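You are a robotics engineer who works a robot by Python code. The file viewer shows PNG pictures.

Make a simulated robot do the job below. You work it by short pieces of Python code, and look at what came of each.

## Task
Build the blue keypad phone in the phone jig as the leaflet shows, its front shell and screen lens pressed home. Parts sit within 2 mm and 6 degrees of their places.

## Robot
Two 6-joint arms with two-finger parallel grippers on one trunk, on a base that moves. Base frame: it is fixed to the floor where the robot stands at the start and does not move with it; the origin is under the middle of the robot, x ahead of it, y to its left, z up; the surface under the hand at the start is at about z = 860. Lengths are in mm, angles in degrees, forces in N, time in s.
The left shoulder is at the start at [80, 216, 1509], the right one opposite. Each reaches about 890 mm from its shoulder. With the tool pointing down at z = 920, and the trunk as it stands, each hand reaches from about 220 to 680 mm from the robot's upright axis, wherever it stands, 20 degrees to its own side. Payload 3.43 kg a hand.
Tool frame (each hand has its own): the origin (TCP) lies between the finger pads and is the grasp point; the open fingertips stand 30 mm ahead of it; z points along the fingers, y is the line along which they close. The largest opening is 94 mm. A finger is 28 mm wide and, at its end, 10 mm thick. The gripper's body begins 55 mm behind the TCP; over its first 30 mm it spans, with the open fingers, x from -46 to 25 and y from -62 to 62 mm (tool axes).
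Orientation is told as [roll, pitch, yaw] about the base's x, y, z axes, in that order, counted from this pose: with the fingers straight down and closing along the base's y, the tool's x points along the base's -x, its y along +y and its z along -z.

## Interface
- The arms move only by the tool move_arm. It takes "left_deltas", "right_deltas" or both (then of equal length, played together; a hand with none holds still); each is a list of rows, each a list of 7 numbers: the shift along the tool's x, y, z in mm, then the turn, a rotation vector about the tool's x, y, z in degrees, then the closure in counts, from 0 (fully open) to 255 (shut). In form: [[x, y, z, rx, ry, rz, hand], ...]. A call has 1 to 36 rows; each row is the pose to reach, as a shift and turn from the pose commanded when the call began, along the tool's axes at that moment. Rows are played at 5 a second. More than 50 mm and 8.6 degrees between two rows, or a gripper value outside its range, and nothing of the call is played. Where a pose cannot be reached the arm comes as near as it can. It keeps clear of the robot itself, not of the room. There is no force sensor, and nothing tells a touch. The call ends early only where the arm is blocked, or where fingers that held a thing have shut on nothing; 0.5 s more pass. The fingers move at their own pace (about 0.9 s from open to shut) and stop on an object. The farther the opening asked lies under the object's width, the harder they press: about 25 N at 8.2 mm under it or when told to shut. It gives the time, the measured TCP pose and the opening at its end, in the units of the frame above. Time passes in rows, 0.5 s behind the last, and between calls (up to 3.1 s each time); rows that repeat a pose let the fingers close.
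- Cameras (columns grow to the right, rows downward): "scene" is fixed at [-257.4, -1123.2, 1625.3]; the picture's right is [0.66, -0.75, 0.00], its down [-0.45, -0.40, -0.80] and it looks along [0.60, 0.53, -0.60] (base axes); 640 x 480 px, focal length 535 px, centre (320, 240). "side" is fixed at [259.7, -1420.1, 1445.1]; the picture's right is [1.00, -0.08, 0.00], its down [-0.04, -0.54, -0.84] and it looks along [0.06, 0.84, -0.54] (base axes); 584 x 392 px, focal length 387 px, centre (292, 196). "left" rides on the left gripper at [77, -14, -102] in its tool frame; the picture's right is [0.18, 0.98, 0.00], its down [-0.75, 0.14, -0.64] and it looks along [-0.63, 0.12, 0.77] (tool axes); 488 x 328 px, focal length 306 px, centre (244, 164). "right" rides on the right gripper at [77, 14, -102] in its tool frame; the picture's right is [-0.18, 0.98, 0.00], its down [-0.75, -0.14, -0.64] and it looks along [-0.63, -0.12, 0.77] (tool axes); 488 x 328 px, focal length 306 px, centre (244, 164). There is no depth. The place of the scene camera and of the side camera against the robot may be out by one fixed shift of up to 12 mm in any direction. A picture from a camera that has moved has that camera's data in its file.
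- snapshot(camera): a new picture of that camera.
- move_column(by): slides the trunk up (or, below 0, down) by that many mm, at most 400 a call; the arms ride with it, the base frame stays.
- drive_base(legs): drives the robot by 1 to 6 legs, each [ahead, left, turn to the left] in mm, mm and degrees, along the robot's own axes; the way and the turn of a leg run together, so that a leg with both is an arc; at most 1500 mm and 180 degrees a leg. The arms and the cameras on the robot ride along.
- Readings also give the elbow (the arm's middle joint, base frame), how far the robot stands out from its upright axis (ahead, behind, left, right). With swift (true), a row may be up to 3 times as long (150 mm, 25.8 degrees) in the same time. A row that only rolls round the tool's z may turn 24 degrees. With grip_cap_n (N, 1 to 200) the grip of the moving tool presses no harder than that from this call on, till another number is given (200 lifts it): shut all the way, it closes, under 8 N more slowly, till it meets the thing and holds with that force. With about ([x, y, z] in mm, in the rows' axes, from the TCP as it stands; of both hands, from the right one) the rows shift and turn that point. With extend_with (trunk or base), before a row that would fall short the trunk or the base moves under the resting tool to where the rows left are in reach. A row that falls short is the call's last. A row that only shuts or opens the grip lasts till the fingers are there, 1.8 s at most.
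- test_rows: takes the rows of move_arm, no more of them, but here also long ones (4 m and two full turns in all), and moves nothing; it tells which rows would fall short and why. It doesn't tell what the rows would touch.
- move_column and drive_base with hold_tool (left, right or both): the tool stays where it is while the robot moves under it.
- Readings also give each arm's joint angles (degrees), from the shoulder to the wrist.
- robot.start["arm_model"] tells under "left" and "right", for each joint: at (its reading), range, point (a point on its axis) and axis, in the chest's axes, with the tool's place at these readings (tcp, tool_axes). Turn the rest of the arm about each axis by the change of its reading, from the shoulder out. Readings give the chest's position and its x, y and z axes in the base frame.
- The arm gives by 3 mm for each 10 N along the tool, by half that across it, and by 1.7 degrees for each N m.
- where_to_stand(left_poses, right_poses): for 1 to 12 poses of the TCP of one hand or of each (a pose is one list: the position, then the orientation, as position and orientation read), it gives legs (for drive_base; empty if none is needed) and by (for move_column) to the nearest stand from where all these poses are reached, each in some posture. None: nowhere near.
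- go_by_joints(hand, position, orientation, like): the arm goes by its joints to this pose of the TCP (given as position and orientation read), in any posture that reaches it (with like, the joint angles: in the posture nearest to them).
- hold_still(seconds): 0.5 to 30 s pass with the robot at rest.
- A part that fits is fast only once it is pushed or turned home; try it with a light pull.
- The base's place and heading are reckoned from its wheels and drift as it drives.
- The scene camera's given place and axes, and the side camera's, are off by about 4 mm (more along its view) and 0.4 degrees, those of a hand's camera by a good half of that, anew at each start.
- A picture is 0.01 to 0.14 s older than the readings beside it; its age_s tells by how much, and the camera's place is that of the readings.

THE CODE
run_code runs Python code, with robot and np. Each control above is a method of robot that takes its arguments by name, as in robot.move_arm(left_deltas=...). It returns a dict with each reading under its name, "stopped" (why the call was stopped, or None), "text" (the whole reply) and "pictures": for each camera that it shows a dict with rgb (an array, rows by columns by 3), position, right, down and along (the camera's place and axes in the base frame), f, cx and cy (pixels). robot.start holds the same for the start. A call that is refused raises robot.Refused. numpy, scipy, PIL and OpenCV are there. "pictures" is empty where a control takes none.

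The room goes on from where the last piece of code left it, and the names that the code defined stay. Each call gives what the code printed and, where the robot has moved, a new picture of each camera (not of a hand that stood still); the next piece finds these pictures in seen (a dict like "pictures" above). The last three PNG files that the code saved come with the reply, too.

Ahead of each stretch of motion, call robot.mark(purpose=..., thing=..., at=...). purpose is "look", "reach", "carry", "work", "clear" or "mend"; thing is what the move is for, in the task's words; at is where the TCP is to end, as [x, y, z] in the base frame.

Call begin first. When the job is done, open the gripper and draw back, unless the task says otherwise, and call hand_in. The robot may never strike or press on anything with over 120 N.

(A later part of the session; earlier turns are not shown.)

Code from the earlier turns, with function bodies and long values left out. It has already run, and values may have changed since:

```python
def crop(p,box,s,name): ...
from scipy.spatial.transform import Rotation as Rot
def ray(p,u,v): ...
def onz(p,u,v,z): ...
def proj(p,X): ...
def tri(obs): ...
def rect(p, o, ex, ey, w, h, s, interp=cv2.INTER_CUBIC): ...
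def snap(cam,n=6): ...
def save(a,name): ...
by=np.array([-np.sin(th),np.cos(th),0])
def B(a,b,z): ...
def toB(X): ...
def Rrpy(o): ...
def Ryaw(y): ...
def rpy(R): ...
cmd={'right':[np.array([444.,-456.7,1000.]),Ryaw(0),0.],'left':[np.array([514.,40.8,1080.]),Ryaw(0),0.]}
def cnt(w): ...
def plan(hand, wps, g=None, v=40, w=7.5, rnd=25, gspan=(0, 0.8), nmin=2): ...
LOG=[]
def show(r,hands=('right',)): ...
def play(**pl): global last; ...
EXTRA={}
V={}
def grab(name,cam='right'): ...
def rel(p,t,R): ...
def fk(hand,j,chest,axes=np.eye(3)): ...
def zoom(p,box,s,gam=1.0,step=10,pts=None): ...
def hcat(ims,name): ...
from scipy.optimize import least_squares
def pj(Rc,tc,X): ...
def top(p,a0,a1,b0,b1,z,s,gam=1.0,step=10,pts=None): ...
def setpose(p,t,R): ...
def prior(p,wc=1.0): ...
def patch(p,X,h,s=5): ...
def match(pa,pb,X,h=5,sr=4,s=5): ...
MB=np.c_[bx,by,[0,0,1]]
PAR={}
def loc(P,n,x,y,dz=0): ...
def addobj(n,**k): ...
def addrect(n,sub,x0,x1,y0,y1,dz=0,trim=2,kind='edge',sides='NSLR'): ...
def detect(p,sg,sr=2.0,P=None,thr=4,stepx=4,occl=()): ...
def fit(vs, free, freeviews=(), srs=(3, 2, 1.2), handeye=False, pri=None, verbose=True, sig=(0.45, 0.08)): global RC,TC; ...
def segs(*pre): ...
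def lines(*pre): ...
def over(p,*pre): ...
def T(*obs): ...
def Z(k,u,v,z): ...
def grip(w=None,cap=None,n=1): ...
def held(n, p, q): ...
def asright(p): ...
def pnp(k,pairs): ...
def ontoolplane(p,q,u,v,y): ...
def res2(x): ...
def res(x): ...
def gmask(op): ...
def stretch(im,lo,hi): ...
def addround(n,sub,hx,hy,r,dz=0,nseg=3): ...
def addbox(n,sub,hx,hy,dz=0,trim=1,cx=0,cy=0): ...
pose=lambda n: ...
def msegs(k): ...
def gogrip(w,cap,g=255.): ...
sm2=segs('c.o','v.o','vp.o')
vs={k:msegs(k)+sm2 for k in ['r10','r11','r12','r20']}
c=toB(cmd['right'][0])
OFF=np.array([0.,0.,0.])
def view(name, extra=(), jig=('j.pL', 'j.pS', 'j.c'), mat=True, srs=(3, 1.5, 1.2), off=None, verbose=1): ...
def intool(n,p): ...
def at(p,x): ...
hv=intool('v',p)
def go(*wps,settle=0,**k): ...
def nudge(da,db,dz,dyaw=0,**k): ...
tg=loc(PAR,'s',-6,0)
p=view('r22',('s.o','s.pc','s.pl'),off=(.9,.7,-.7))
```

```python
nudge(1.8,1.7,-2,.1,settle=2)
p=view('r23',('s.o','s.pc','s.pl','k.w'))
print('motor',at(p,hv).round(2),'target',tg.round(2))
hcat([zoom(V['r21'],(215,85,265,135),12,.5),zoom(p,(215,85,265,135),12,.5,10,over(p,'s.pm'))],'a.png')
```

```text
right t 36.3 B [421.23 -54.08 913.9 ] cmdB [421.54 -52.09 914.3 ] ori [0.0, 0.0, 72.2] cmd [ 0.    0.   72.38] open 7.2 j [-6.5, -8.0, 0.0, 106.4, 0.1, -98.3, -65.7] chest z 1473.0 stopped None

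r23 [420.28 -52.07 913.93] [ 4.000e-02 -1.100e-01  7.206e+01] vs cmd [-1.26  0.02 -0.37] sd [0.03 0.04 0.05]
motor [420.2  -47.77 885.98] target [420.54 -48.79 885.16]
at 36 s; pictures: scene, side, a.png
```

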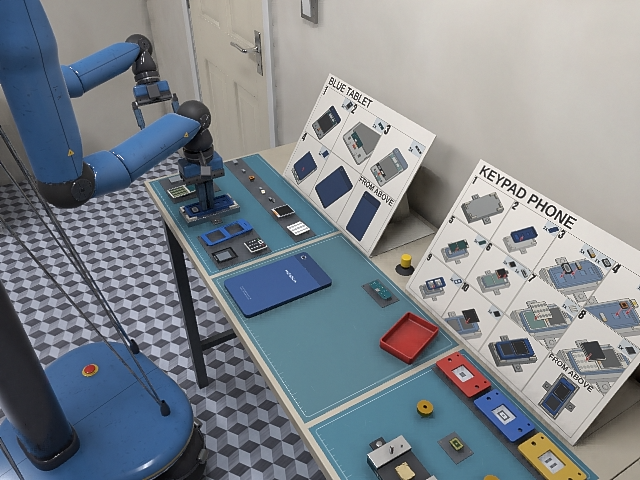

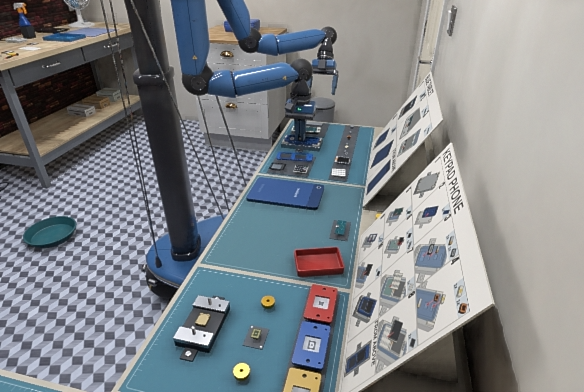

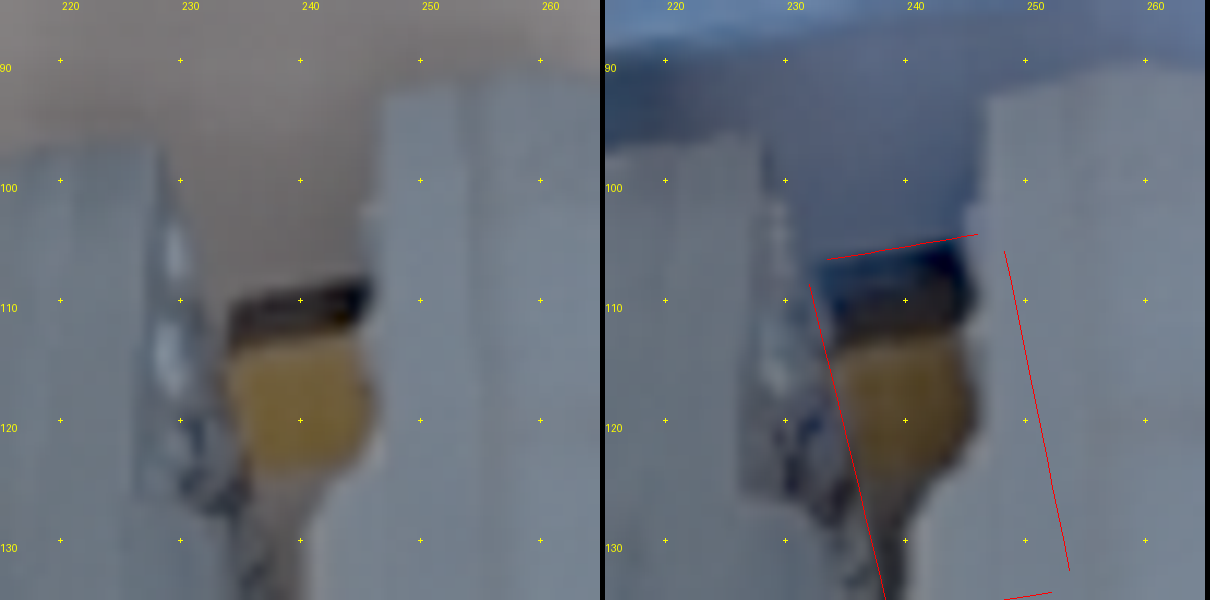

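```python
nudge(.32,-1.0,0,settle=3)
p=view('r24',('s.o','s.pc','s.pl','k.w'))
print('motor',at(p,hv).round(2),'target',tg.round(2))
```

```text
right t 37.2 B [421.61 -53.96 913.9 ] cmdB [421.86 -53.09 914.3 ] ori [-0.1, -0.2, 72.1] cmd [ 0.    0.   72.38] open 7.2 j [-6.3, -7.9, 0.0, 106.2, 0.1, -98.2, -65.8] chest z 1473.0 stopped None

r24 [421.49 -52.49 913.65] [ 3.000e-02 -1.500e-01  7.206e+01] vs cmd [-0.37  0.6  -0.65] sd [0.03 0.04 0.05]
motor [421.42 -48.17 885.7 ] target [420.54 -48.79 885.16]
at 37 s; pictures: scene, side
```

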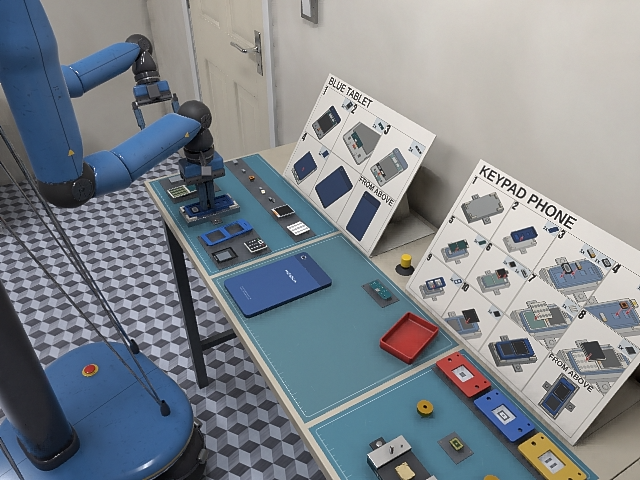

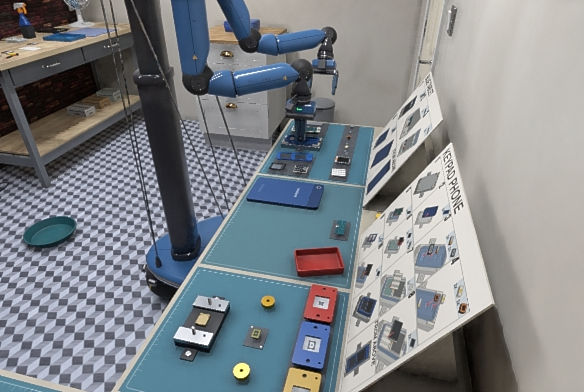

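```python
def ik(t,R,j0,chest):
    idx=[0,1,3,4,5,6]
    def f(x):
        j=np.array(j0,float);j[idx]=x;tt,RR=fk('right',j,chest)
        return np.r_[tt-t,Rot.from_matrix(RR@R.T).as_rotvec(degrees=True)*5]
    return least_squares(f,np.array(j0)[idx]).x
offs={}
for k,q in V.items():
    if k[0]=='r': offs[tuple(np.round(q['tcp'],1))]=(k,(toB(q['t'])-toB(q['cmd'][0])).round(2))
np.set_printoptions(suppress=True,linewidth=200)
prev=None
for c,l in LOG:
    j=np.array(l['right_joint angles']);jc=ik(c['right'][0],c['right'][1],j,[0,0,1473.0])
    print(l['t'],offs.get(tuple(np.round(l['right_position'],1))),'dj',(j[[0,1,3,4,5,6]]-jc).round(2),'step',None if prev is None else (jc-prev)[[0,1,2,4]].round(2),l['chest position'],l['chest axes'][2][:2],l['left_position']);prev=jc
```

```text
4.9 ('r1', array([ 0.5 , -0.35, -0.47])) dj [ 0.36  0.05 -0.07  0.29  0.15 -0.16] step None [1.4, -0.3, 1474.2] [0.0002, 0.0] [504.4, 160.8, 965.4]
6.6 ('r2', array([ 0.77, -0.19,  0.66])) dj [ 0.15  0.12  0.04 -0.11 -0.14 -0.16] step [-33.4    8.22  -7.41  -0.81] [1.5, -0.1, 1474.2] [0.0003, 0.0001] [504.4, 160.7, 965.3]
8.5 ('r3', array([-0.02, -0.41,  0.48])) dj [-0.    0.    0.03 -0.12 -0.11 -0.  ] step [-18.05  17.42 -22.     4.58] [1.5, -0.1, 1474.2] [0.0003, 0.0001] [504.4, 160.7, 965.3]
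10.0 ('r4', array([ 0.4 ,  0.05, -0.07])) dj [ 0.02  0.02 -0.1  -0.12  0.    0.23] step [  3.08   0.98 -11.37  10.38] [1.4, -0.3, 1474.2] [0.0002, 0.0] [504.3, 160.6, 965.4]
11.2 ('r5', array([ 0.07, -0.18, -0.76])) dj [ 0.02  0.02 -0.1  -0.02  0.   -0.27] step [-0.  0. -0.  0.] [1.4, -0.2, 1474.2] [0.0002, 0.0001] [504.4, 160.7, 965.4]
13.4 ('r6', array([ 0.27, -0.67, -1.82])) dj [ 0.08 -0.04 -0.32 -0.11  0.18 -0.33] step [ 23.74 -18.45  23.92  -5.48] [-0.1, -0.0, 1473.6] [0.0004, 0.0001] [504.5, 160.8, 965.3]
14.3 ('r7', array([ 0.64, -0.61,  1.55])) dj [ 0.17  0.13  0.1  -0.11 -0.3  -0.42] step [-0.09  0.04 -1.52  1.49] [-0.9, -0.1, 1472.5] [-0.0002, -0.0001] [504.0, 160.5, 965.7]
14.8 ('r8', array([ 0.85, -0.54,  3.97])) dj [ 0.17  0.16  0.51 -0.01 -0.65 -0.42] step [ 0.   -0.03 -0.41  0.45] [-1.4, -0.3, 1472.7] [-0.0006, -0.0002] [502.3, 160.0, 965.6]
15.6 ('r9', array([0.6 , 0.02, 0.36])) dj [ 0.04  0.04 -0.01 -0.01 -0.11 -0.29] step [ 0.03  0.02  0.62 -0.65] [-0.6, 0.0, 1472.3] [0.0, -0.0001] [503.9, 161.4, 964.1]
17.6 ('r10', array([ 1.36, -0.78, -1.09])) dj [ 0.21  0.16 -0.35 -0.01  0.21 -0.46] step [ -7.77  24.48 -21.96  -2.52] [0.9, -0.2, 1473.0] [0.0003, 0.0001] [504.1, 161.3, 964.0]
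19.4 ('r11', array([ 0.79, -0.15, -0.1 ])) dj [ 0.15 -0.17  0.49  0.08  0.01 -0.4 ] step [ -5.04  18.53 -37.54  19.  ] [0.8, -0.4, 1473.1] [0.0002, -0.0001] [504.1, 161.2, 964.1]
20.5 ('r12', array([ 0.68, -0.41, -0.92])) dj [ 0.16 -0.12 -0.08  0.08  0.32 -0.4 ] step [-0.    0.65 -2.34  1.69] [0.9, -0.2, 1473.0] [0.0003, 0.0001] [504.2, 161.3, 964.0]
21.8 ('r13', array([-0.07, -0.34, -0.25])) dj [ 0.07 -0.18  0.2   0.08  0.11 -0.32] step [-0.02 -0.04  0.23 -0.18] [0.7, -0.2, 1473.1] [0.0001, 0.0001] [504.1, 161.3, 964.1]
24.5 ('r14', array([ 1.35,  0.54, -0.43])) dj [ 0.26  0.04 -0.07  0.09  0.25 -0.42] step [  9.61 -49.02  69.26 -20.25] [1.3, -0.2, 1473.0] [0.0006, 0.0001] [504.0, 162.1, 964.2]
25.3 ('r15', array([ 0.94,  0.02, -0.9 ])) dj [ 0.25 -0.03 -0.17  0.09  0.33 -0.5 ] step [ 0.02 -0.24 -0.49  0.73] [0.7, -0.3, 1473.1] [0.0002, 0.0] [503.6, 162.0, 964.4]
26.0 ('r17', array([ 0.47, -0.52, -0.31])) dj [ 0.3  -0.13  0.06  0.09  0.29 -0.55] step [-0.05  0.1  -0.03 -0.07] [0.7, -0.3, 1473.0] [0.0002, 0.0] [503.6, 161.9, 964.4]
26.5 ('r18', array([ 0.51, -0.56, -0.59])) dj [ 0.25 -0.02 -0.13  0.09  0.27 -0.5 ] step [-0.05  0.09 -0.12  0.02] [0.7, -0.3, 1473.0] [0.0002, 0.0] [503.6, 162.0, 964.4]
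27.3 ('r19', array([ 0.9 , -0.02, -0.9 ])) dj [ 0.25 -0.02 -0.23  0.09  0.27 -0.5 ] step [-0.  0. -0.  0.] [0.7, -0.3, 1473.0] [0.0001, 0.0] [503.5, 162.0, 964.4]
30.5 ('r20', array([ 1.04,  0.74, -0.09])) dj [ 0.15  0.06 -0.32  0.09  0.18 -0.15] step [ -1.4   38.23 -49.81  11.58] [0.9, -0.3, 1473.0] [0.0002, 0.0] [503.7, 162.0, 964.3]
32.9 ('r21', array([0.16, 0.35, 0.03])) dj [ 0.19  0.12 -0.27  0.19  0.07  0.01] step [ 0.06  0.34 -2.35  2.01] [0.4, -0.2, 1473.1] [-0.0001, 0.0001] [504.3, 161.0, 966.0]
35.2 ('r22', array([-0.93, -1.02,  0.09])) dj [ 0.42 -0.36  0.37  0.09  0.12 -0.24] step [  4.88 -34.62  48.57 -13.95] [1.2, -0.3, 1473.0] [0.0004, 0.0] [504.8, 161.0, 965.8]
36.3 ('r23', array([-1.26,  0.02, -0.37])) dj [ 0.17 -0.22  0.17  0.09  0.18  0.01] step [-0.15  0.36 -0.7   0.34] [0.8, -0.3, 1473.0] [0.0002, 0.0] [504.5, 161.0, 965.9]
37.2 ('r24', array([-0.37,  0.6 , -0.65])) dj [ 0.17 -0.1  -0.05  0.09  0.28  0.11] step [ 0.19 -0.02  0.02  0.  ] [0.8, -0.3, 1473.0] [0.0002, 0.0] [504.5, 161.0, 965.9]
at 37 s; pictures: none, as the robot has not moved
```

```python
nudge(-.95,-.65,0.1,settle=6)
p=view('r25',('s.o','s.pc','s.pl','k.w'))
print('motor',at(p,hv).round(2),'target',tg.round(2))
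```

```text
right t 38.7 B [421.89 -53.86 914.1 ] cmdB [420.91 -53.74 914.4 ] ori [-0.1, -0.2, 72.1] cmd [ 0.    0.   72.38] open 7.2 j [-6.4, -8.1, 0.0, 106.5, 0.1, -98.3, -65.8] chest z 1473.0 stopped None

r25 [420.36 -52.8  914.08] [ 0.03 -0.15 72.07] vs cmd [-0.55  0.95 -0.32] sd [0.03 0.04 0.05]
motor [420.29 -48.48 886.13] target [420.54 -48.79 885.16]
at 39 s; pictures: scene, side
```

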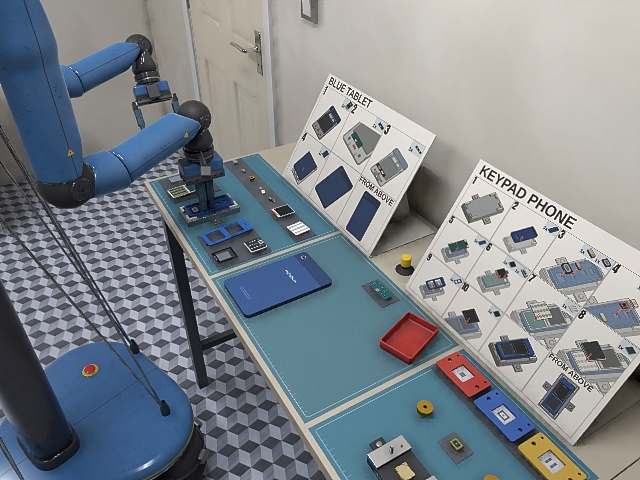

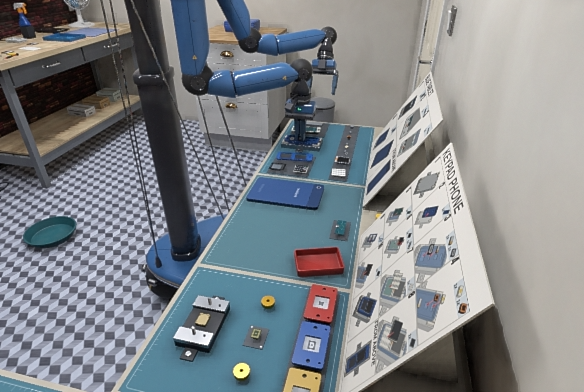

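```python
nudge(.15,-.3,-2.8,v=2,settle=1)
p=view('r26',('k.w',))
print('motor',at(p,hv).round(2),'target',tg.round(2))
fit({'r26':segs('s.o','s.pc','s.pl')},['s.a','s.b','s.yaw'],srs=(2,1.2))
hcat([zoom(V['r25'],(215,85,265,135),12,.5),zoom(p,(215,85,265,135),12,.5,10,over(p,'s.pm'))],'a.png')
```

```text
right t 39.8 B [421.63 -54.68 911.  ] cmdB [421.06 -54.04 911.6 ] ori [0.0, -0.1, 72.1] cmd [ 0.    0.   72.38] open 7.2 j [-6.1, -8.0, 0.0, 105.9, 0.2, -97.8, -66.0] chest z 1473.0 stopped None

r26 [420.97 -53.45 911.6 ] [ 0.05 -0.04 72.07] vs cmd [-0.09  0.59  0.  ] sd [0.03 0.06 0.07]
motor [420.89 -49.19 883.65] target [420.54 -48.79 885.16]
s.a 426.59(0.04), s.b -48.83(0.05), s.yaw 0.15(0.07)
at 40 s; pictures: scene, side, a.png
```

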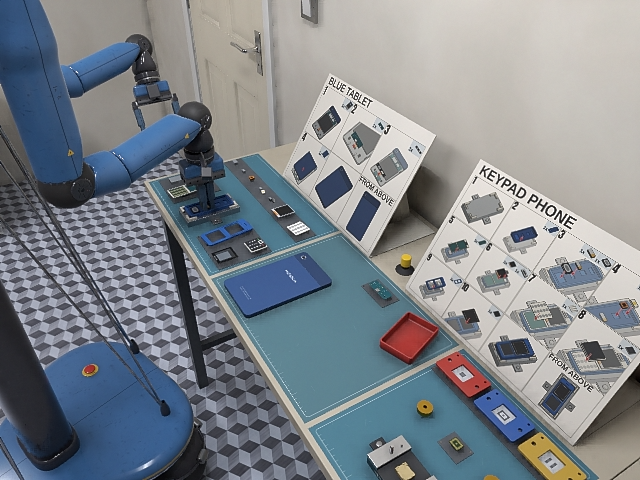

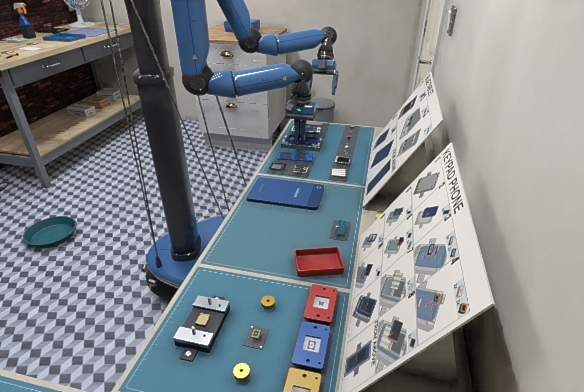

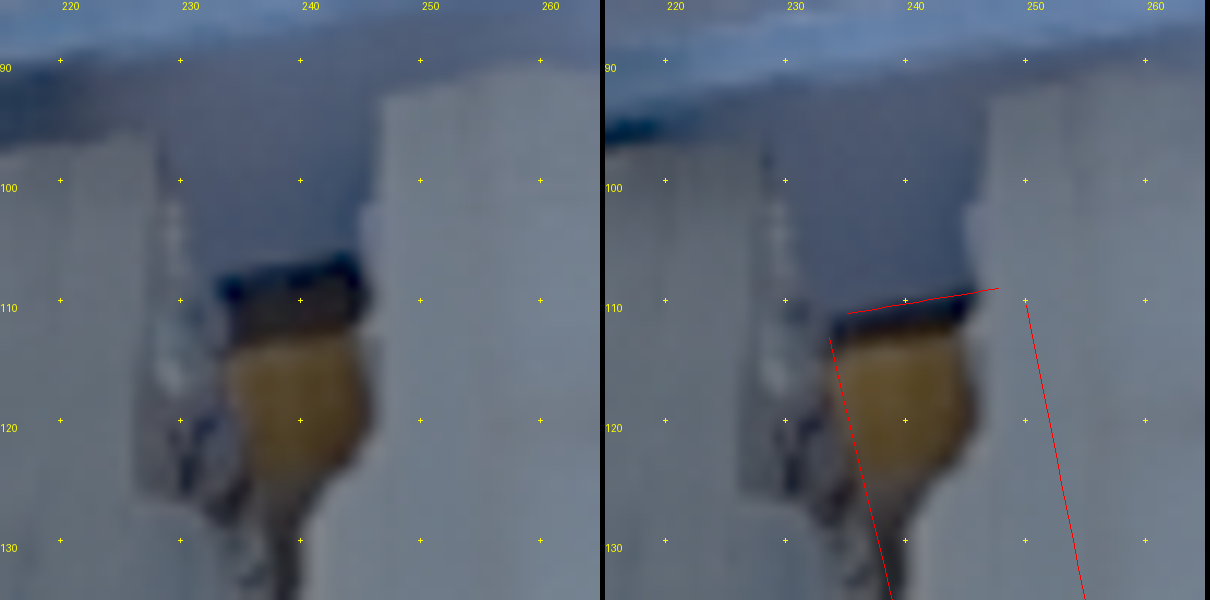

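```python
robot.mark(purpose='clear',thing='vibration motor',at=B(421,-54,935).round().tolist())
grip(15)
p=view('r27',('k.w','s.o','s.pl'))
addobj('v',a=420.6,b=-48.9,z=883.3,yaw=.2);a=zoom(p,(205,85,275,150),10,.5,10,over(p,'v.o'))
robot.mark(purpose='reach',thing='camera module',at=B(581,36.7,903).round().tolist())
go((421,-54,930),(580.6,36.2,930,72.35),(580.6,36.2,903.2),g=cnt(23),gspan=(.3,1),v=36,rnd=14,settle=1)
p=view('r28',('c.o','vp.o'),off=(.5,.6,-.3))
hcat([a,zoom(p,(170,0,320,200),4.5,.7,20,over(p,'c.o','vp.o'))],'a.png')
```

```text
right t 40.4 B [421.86 -54.72 910.7 ] cmdB [421.06 -54.04 911.6 ] ori [0.0, -0.1, 72.1] cmd [ 0.    0.   72.38] open 15.3 j [-6.1, -8.0, 0.0, 105.9, 0.1, -97.8, -66.0] chest z 1473.0 stopped None

r27 [421.17 -53.48 911.31] [ 0.06 -0.04 72.05] vs cmd [ 0.11  0.57 -0.29] sd [0.03 0.05 0.05]
right t 42.6 B [581.07  35.81 903.3 ] cmdB [580.6  36.2 903.2] ori [0.1, 0.0, 72.1] cmd [ 0.    0.   72.35] open 23.0 j [-8.1, 22.3, 0.0, 66.5, 0.1, -88.8, -64.0] chest z 1473.1 stopped None

r28 [581.01  36.54 904.44] [ 0.05 -0.06 72.15] vs cmd [0.41 0.34 1.24] sd [0.07 0.08 0.1 ]
at 43 s; pictures: scene, right, side, a.png
```

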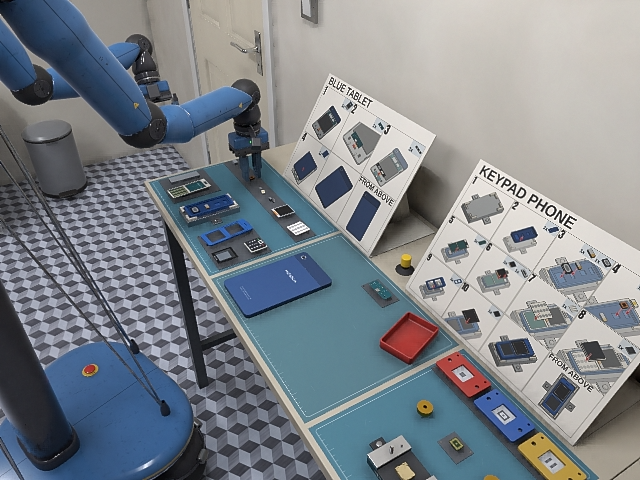

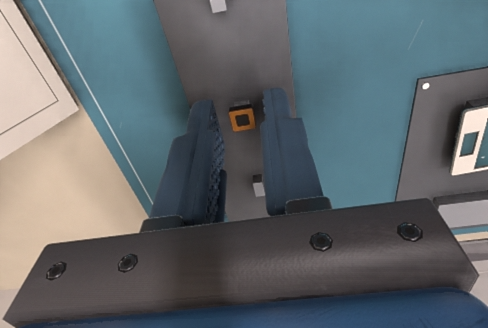

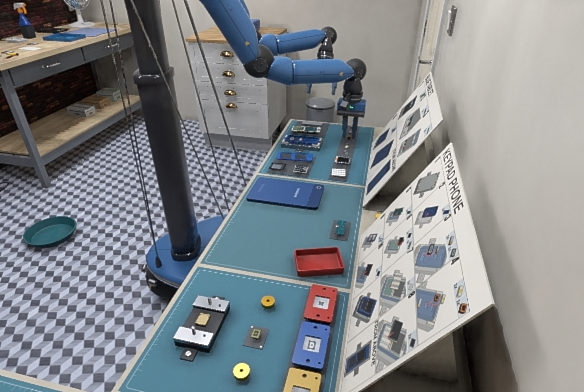

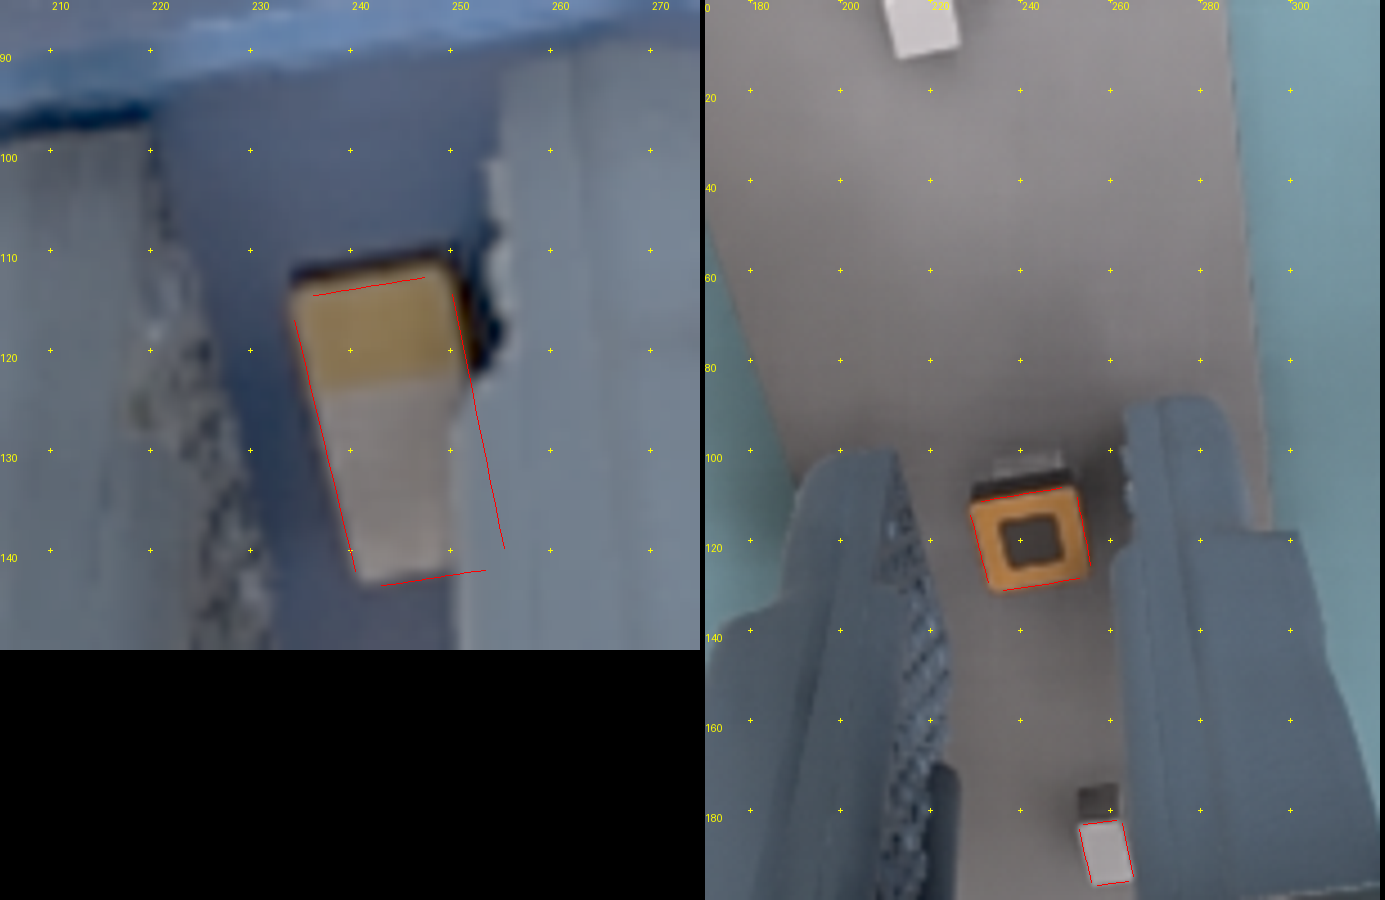

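```python
def gogrip(w,cap,g=255.,settle=1):
    rows,end=plan('right',[(B(*w[:3]),Ryaw(w[3]) if len(w)>3 else None)],v=5,nmin=1)
    rows+= [rows[-1]]*settle+[rows[-1][:6]+[g]];end[2]=g;EXTRA['grip_cap_n']=cap
    return play(right=(rows,end))
gogrip((580.6,36.2,902.3),10)
p=view('r29',(),off=(.4,.4,.2))
hc=intool('c',p);print(hc)
zoom(p,(205,85,275,150),14,.5,10,over(p,'c.o')).save('a.png')
```

```text
right t 44.3 B [581.7   35.81 902.2 ] cmdB [580.6  36.2 902.3] ori [0.1, 0.0, 72.1] cmd [ 0.    0.   72.35] open 11.9 j [-8.1, 22.5, 0.0, 66.0, 0.1, -88.5, -64.0] chest z 1473.0 stopped None

r29 [581.34  35.63 902.63] [ 0.01 -0.01 72.16] vs cmd [ 0.74 -0.57  0.33] sd [0.08 0.18 0.1 ]
[-1.0609626   0.33628794 27.57855693]
at 44 s; pictures: scene, right, side, a.png
```

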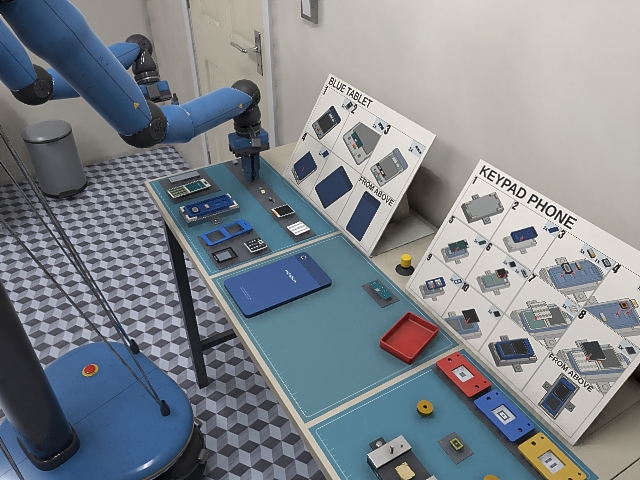

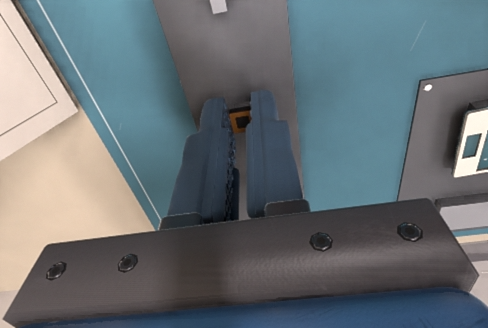

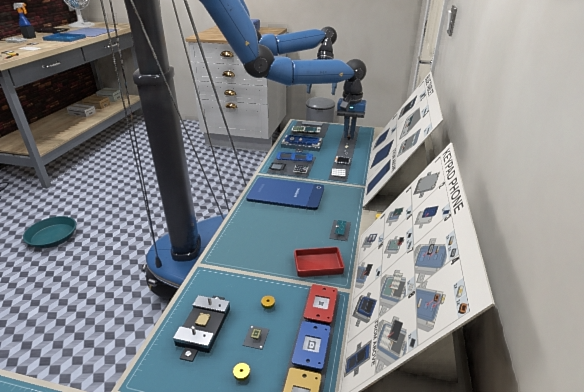

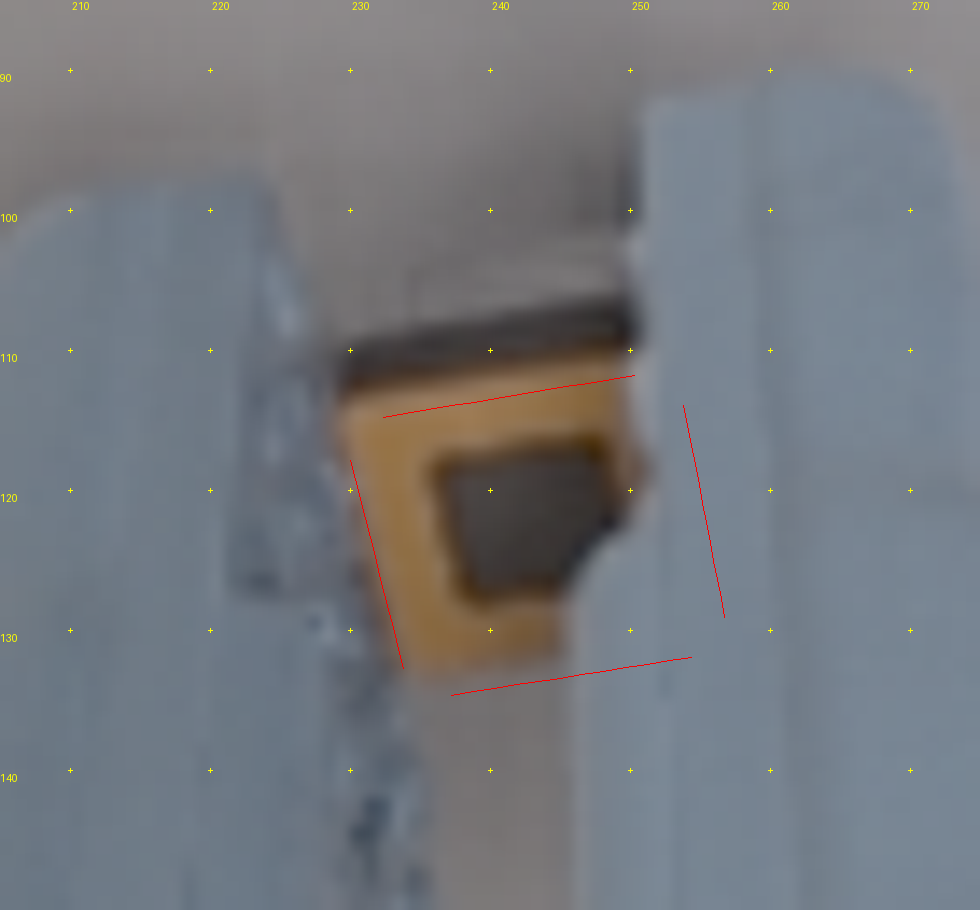

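```python
def nomask(k): V[k]['mask']=np.zeros((328,488),np.uint8)
addbox('c','i',3.05,3.05,trim=-.01)
fit({'r28':segs('c.i'),'r21':segs('c.i')},['c.ix','c.iy','c.icx','c.icy'],srs=(1.5,1.2))
nomask('r29');PAR['c.b']-=.9;PAR['c.a']+=.2
fit({'r29':segs('c.oR','c.oL','c.iR','c.iL','c.iN')},['c.a','c.b'],srs=(1.5,1.2),verbose=2)
hc=intool('c',p);print(hc)
tg=loc(PAR,'s',22,0)
robot.mark(purpose='carry',thing='camera module',at=B(tg[0],tg[1],911).round().tolist())
A=tg[0]+hc[1]+.1;Bb=tg[1]+hc[0]-.6
go((580.6,36.2,930),(A,Bb,930),(A,Bb,915),v=32,rnd=14,settle=4)
p=view('r30',('s.o','s.pl','k.w'),off=(-.3,.4,-.3))
print('part',at(p,hc).round(2),'target',tg.round(2))
zoom(p,(80,20,420,200),4,.6,50,over(p,'k.w','s.p','s.o')).save('a.png')
```

```text
c.ix 3.30(0.04), c.iy 3.30(0.04), c.icx 0.02(0.04), c.icy 0.04(0.04)
c.a 581.13(0.09), c.b 35.83(0.07)
r29 c.oR n4 -0.05~0.04; r29 c.iN n3 -0.03~0.00; r29 c.iR n3 0.06~0.07
[-0.20147512  0.19943229 27.57843674]
right t 47.0 B [448.84 -49.74 915.4 ] cmdB [448.89 -49.58 915.  ] ori [0.1, 0.0, 72.1] cmd [ 0.    0.   72.35] open 11.9 j [-5.0, -3.7, 0.0, 102.1, 0.1, -98.5, -67.1] chest z 1473.0 stopped None

r30 [448.7  -48.16 914.67] [ 0.07 -0.03 72.09] vs cmd [-0.19  1.42 -0.33] sd [0.03 0.06 0.05]
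part [448.47 -47.94 887.09] target [448.59 -48.77 885.16]
at 47 s; pictures: scene, right, side, a.png
```

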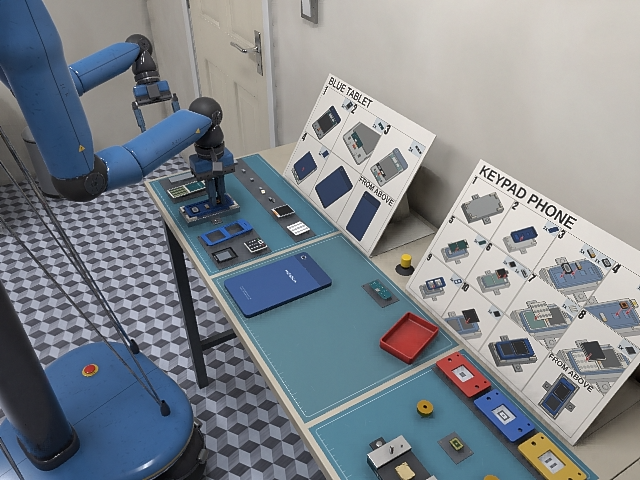

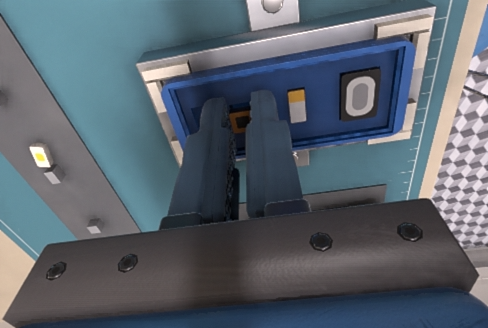

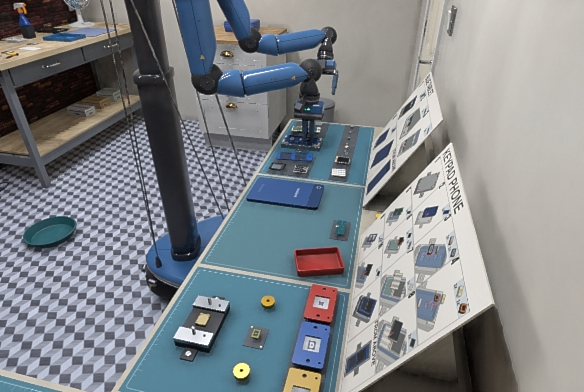

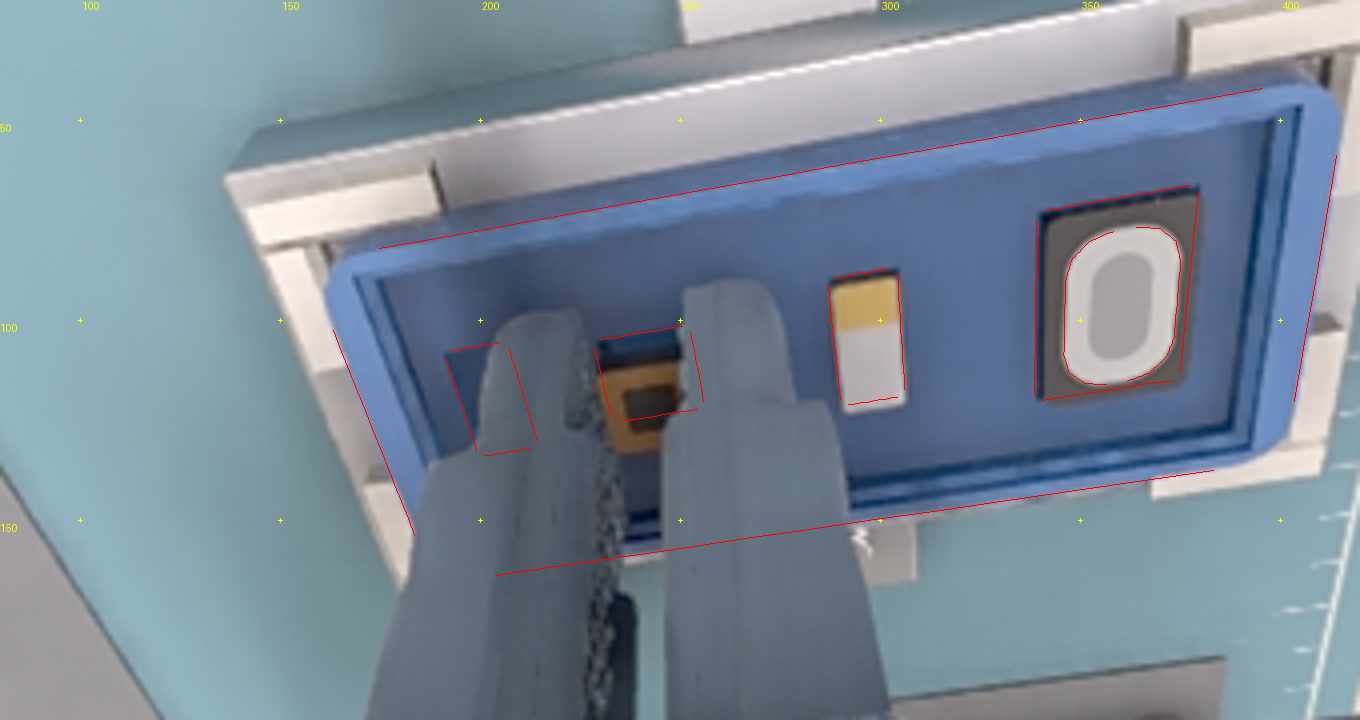

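```python
fit({'r27':segs('v.oN','v.oR','v.oL'),'r30':segs('v.o')},pose('v'),srs=(2,1.2))
nudge(0,-.5,-1.2,settle=2)
p=view('r31',('s.o','v.o','k.w'))
print('part',at(p,hc).round(2),'target',tg.round(2))
```

```text
v.a 420.69(0.05), v.b -48.99(0.21), v.z 882.65(0.34), v.yaw 0.04(0.58)
right t 47.7 B [449.31 -49.58 913.7 ] cmdB [448.89 -50.08 913.8 ] ori [0.1, 0.0, 72.1] cmd [ 0.    0.   72.35] open 11.9 j [-4.9, -3.7, 0.0, 102.1, 0.1, -98.4, -67.2] chest z 1473.0 stopped None

r31 [448.58 -48.84 914.3 ] [ 0.08 -0.04 72.1 ] vs cmd [-0.31  1.23  0.5 ] sd [0.03 0.05 0.05]
part [448.35 -48.63 886.73] target [448.59 -48.77 885.16]
at 48 s; pictures: scene, side
```

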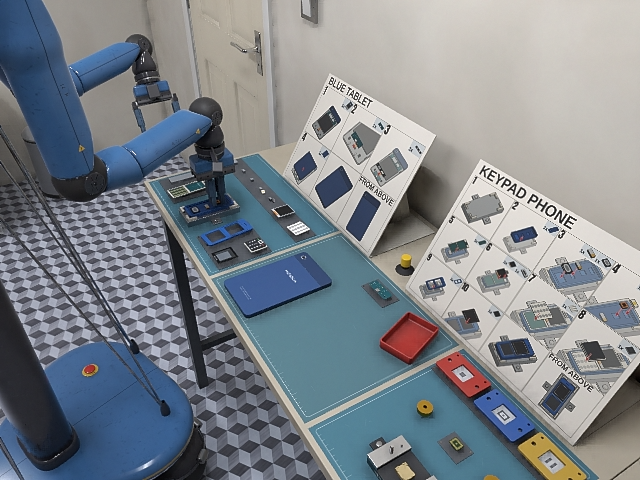

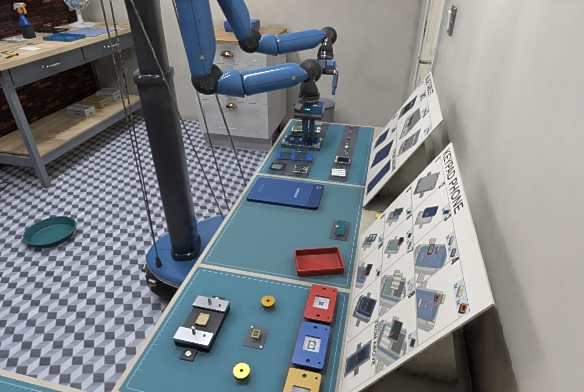

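```python
nudge(0,0,-3.1,v=2,settle=1)
p=view('r32',('s.o','v.o','k.w'))
print('part',at(p,hc).round(2),'target',tg.round(2))
hcat([zoom(V['r31'],(215,85,265,140),12,.5),zoom(p,(215,85,265,140),12,.5,10,over(p,'s.pc'))],'a.png')
hcat([top(V['r30'],565,600,-52,-5,866.5,14,.9,5),top(V['r22'],565,600,-52,-5,866.5,14,.9,5)],'b.png')
```

```text
right t 48.9 B [449.3  -51.16 911.2 ] cmdB [448.89 -50.08 910.7 ] ori [0.1, -0.1, 72.2] cmd [ 0.    0.   72.35] open 11.9 j [-4.8, -3.8, 0.0, 101.5, 0.2, -97.8, -67.3] chest z 1473.0 stopped None

r32 [448.53 -49.22 910.76] [ 0.09 -0.08 72.13] vs cmd [-0.36  0.86  0.06] sd [0.03 0.06 0.05]
part [448.28 -48.98 883.18] target [448.59 -48.77 885.16]
at 49 s; pictures: scene, right, side, a.png, b.png
```

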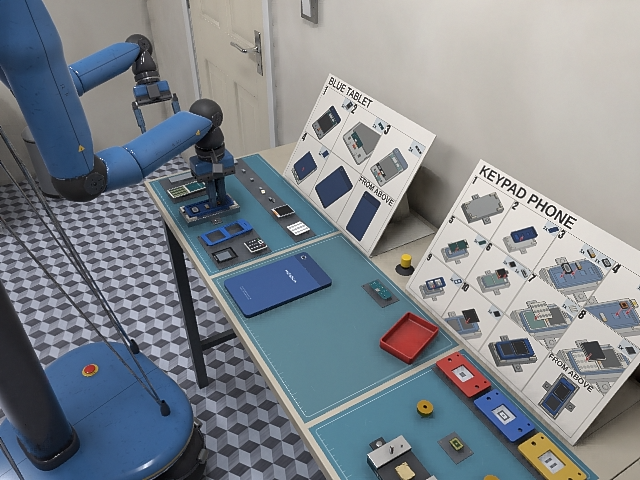

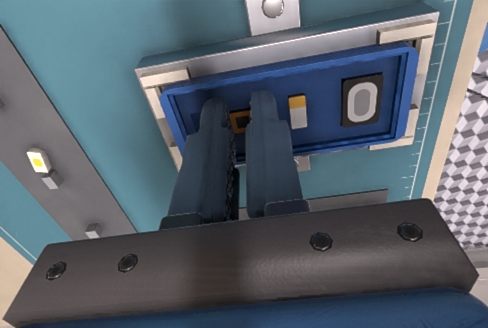

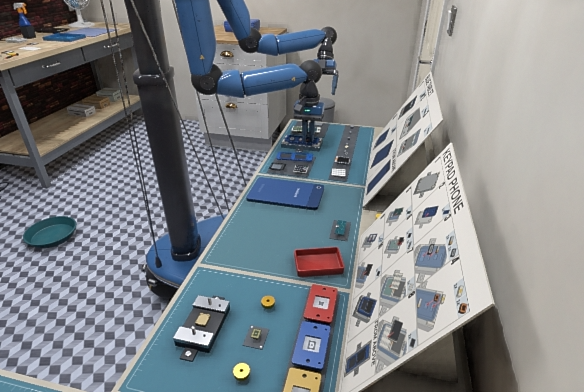

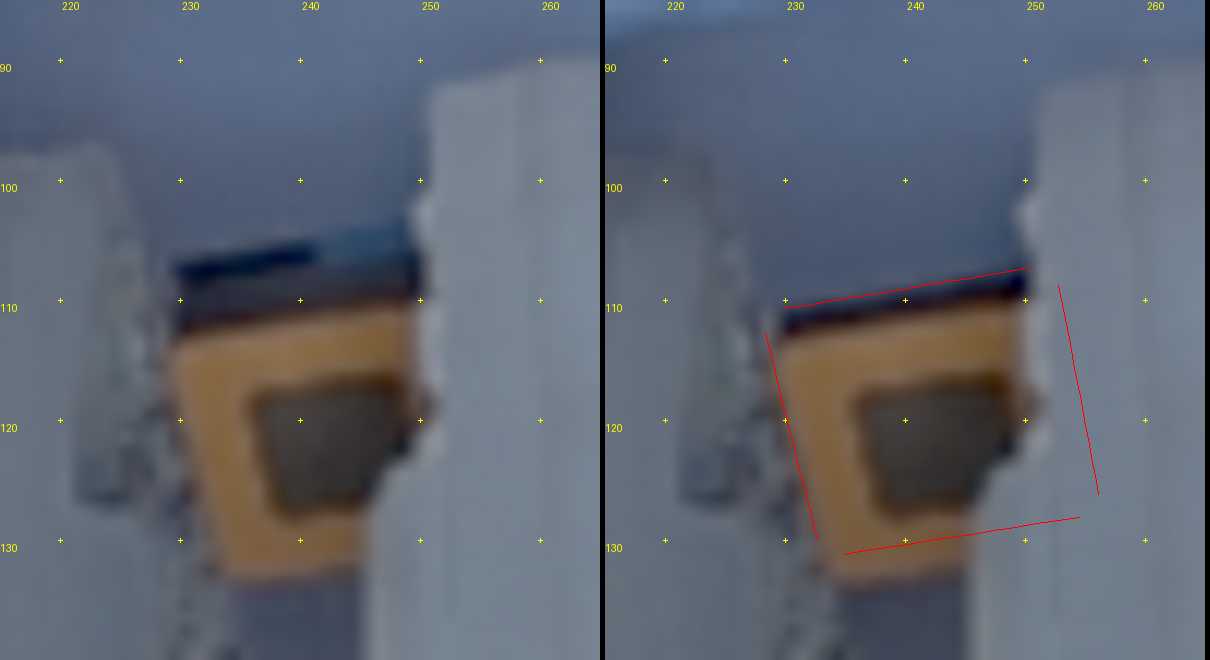

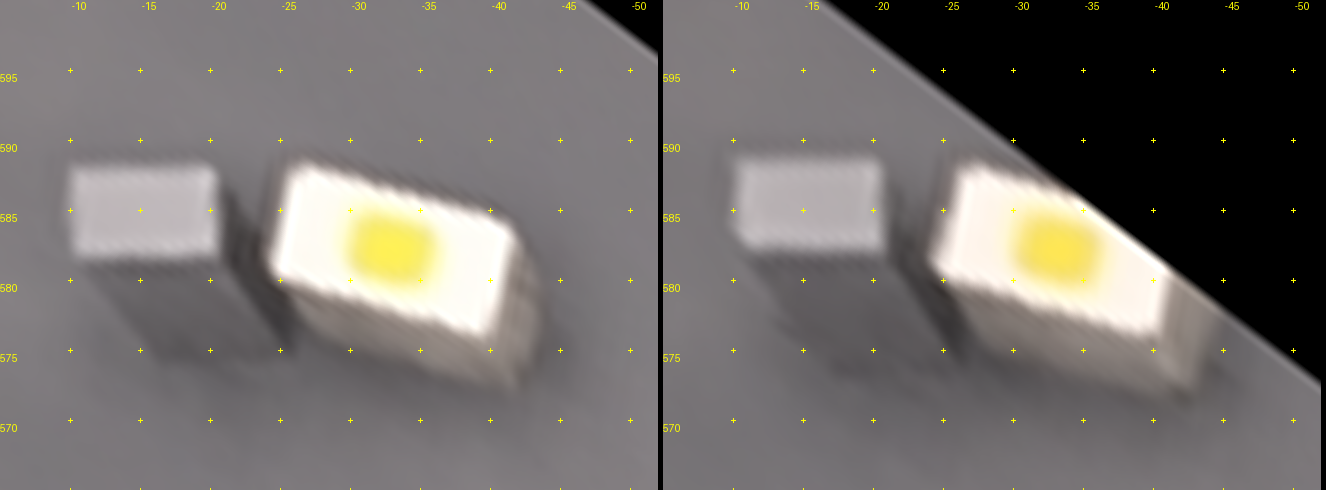

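```python
robot.mark(purpose='clear',thing='camera module',at=B(449,-50,930).round().tolist())
grip(18)
p=view('r33',('s.o','v.o','k.w'))
addobj('c',a=448.4,b=-48.9,z=883,yaw=.1)
addobj('l',a=582.1,b=-33,z=866.5,yaw=-16);addbox('l','o',4.05,8.05,trim=1)
addobj('lp',a=580.8,b=-17.3,z=870.3,yaw=.25);addbox('lp','o',3.05,5.05,trim=-.01)
fit({'r10':segs('l.oN','l.oR','l.oS'),'r30':segs('l.','lp.'),'r33':segs('l.','lp.'),'r22':segs('l.','lp.'),'r28':segs('lp.')},pose('l')+pose('lp')+['l.ox','l.oy','lp.oy'],srs=(2,1.2))
c,s=np.cos(np.radians(PAR['l.yaw'])),np.sin(np.radians(PAR['l.yaw']))
for x in (-3,3):
    d=loc(PAR,'lp',x,-PAR['lp.oy'])-loc(PAR,'l',0,0);print('post corner in lamp frame',round(c*d[0]+s*d[1],2),round(-s*d[0]+c*d[1],2))
zoom(p,(205,85,275,150),10,.5,10,over(p,'c.o')).save('a.png')
```

```text
right t 49.8 B [449.4  -51.13 911.2 ] cmdB [448.89 -50.08 910.7 ] ori [0.1, -0.1, 72.2] cmd [ 0.    0.   72.35] open 18.4 j [-4.9, -3.7, 0.0, 101.5, 0.1, -97.8, -67.3] chest z 1473.0 stopped None

r33 [448.57 -49.21 910.5 ] [ 0.11 -0.   72.05] vs cmd [-0.32  0.86 -0.2 ] sd [0.03 0.05 0.05]
l.a 581.36(0.13), l.b -33.56(0.08), l.z 867.27(0.12), l.yaw -15.55(0.59), lp.a 581.98(0.71), lp.b -17.56(0.51), lp.z 869.35(0.66), lp.yaw 0.93(0.99), l.ox 4.16(0.04), l.oy 8.18(0.07), lp.oy 5.11(0.07)
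post corner in lamp frame -5.12 9.83
post corner in lamp frame 0.64 11.53
at 50 s; pictures: scene, right, side, a.png
```

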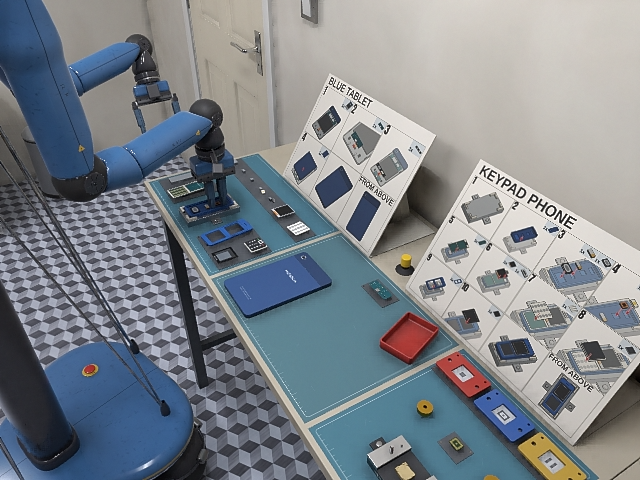

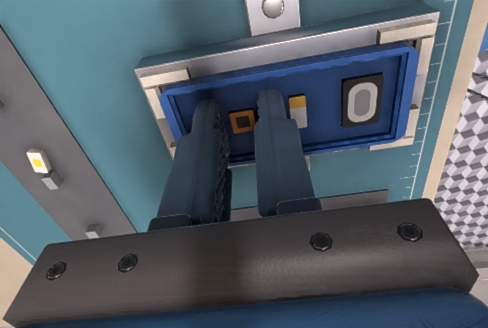

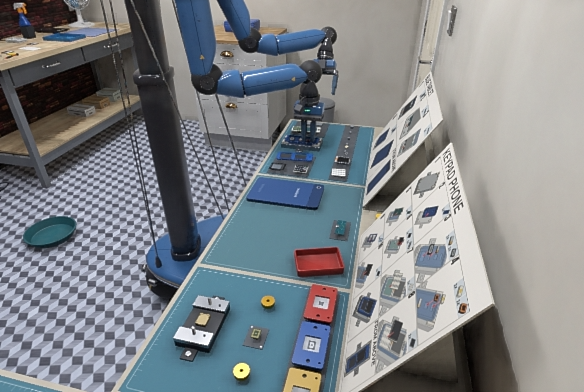

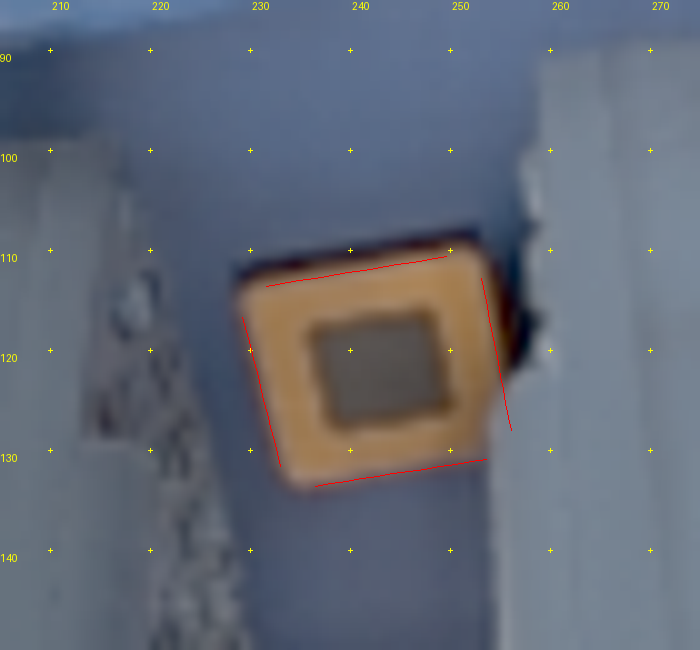

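```python
robot.mark(purpose='reach',thing='lamp',at=B(579.7,-39.5,895.5).round().tolist())
go((448.9,-50,928),(579.3,-39.9,925,56.4),(579.3,-39.9,903.5),g=cnt(20),gspan=(.4,1),v=32,rnd=14,settle=1)
p=view('r34',('l.o','lp.o'),off=(.5,.6,.5))
zoom(p,(0,0,488,240),3,.8,50,over(p,'l.','lp.','j.','s.o')).save('a.png')
```

```text
right t 51.9 B [580.48 -41.98 902.9 ] cmdB [579.3 -39.9 903.5] ori [0.3, 0.1, 56.3] cmd [ 0.   0.  56.4] open 18.5 j [0.3, 17.0, 0.0, 74.4, 0.1, -91.7, -56.6] chest z 1473.1 stopped None

r34 [579.25 -39.74 903.71] [ 0.22  0.16 56.32] vs cmd [-0.05  0.16  0.21] sd [0.07 0.08 0.07]
at 52 s; pictures: scene, right, side, a.png
```

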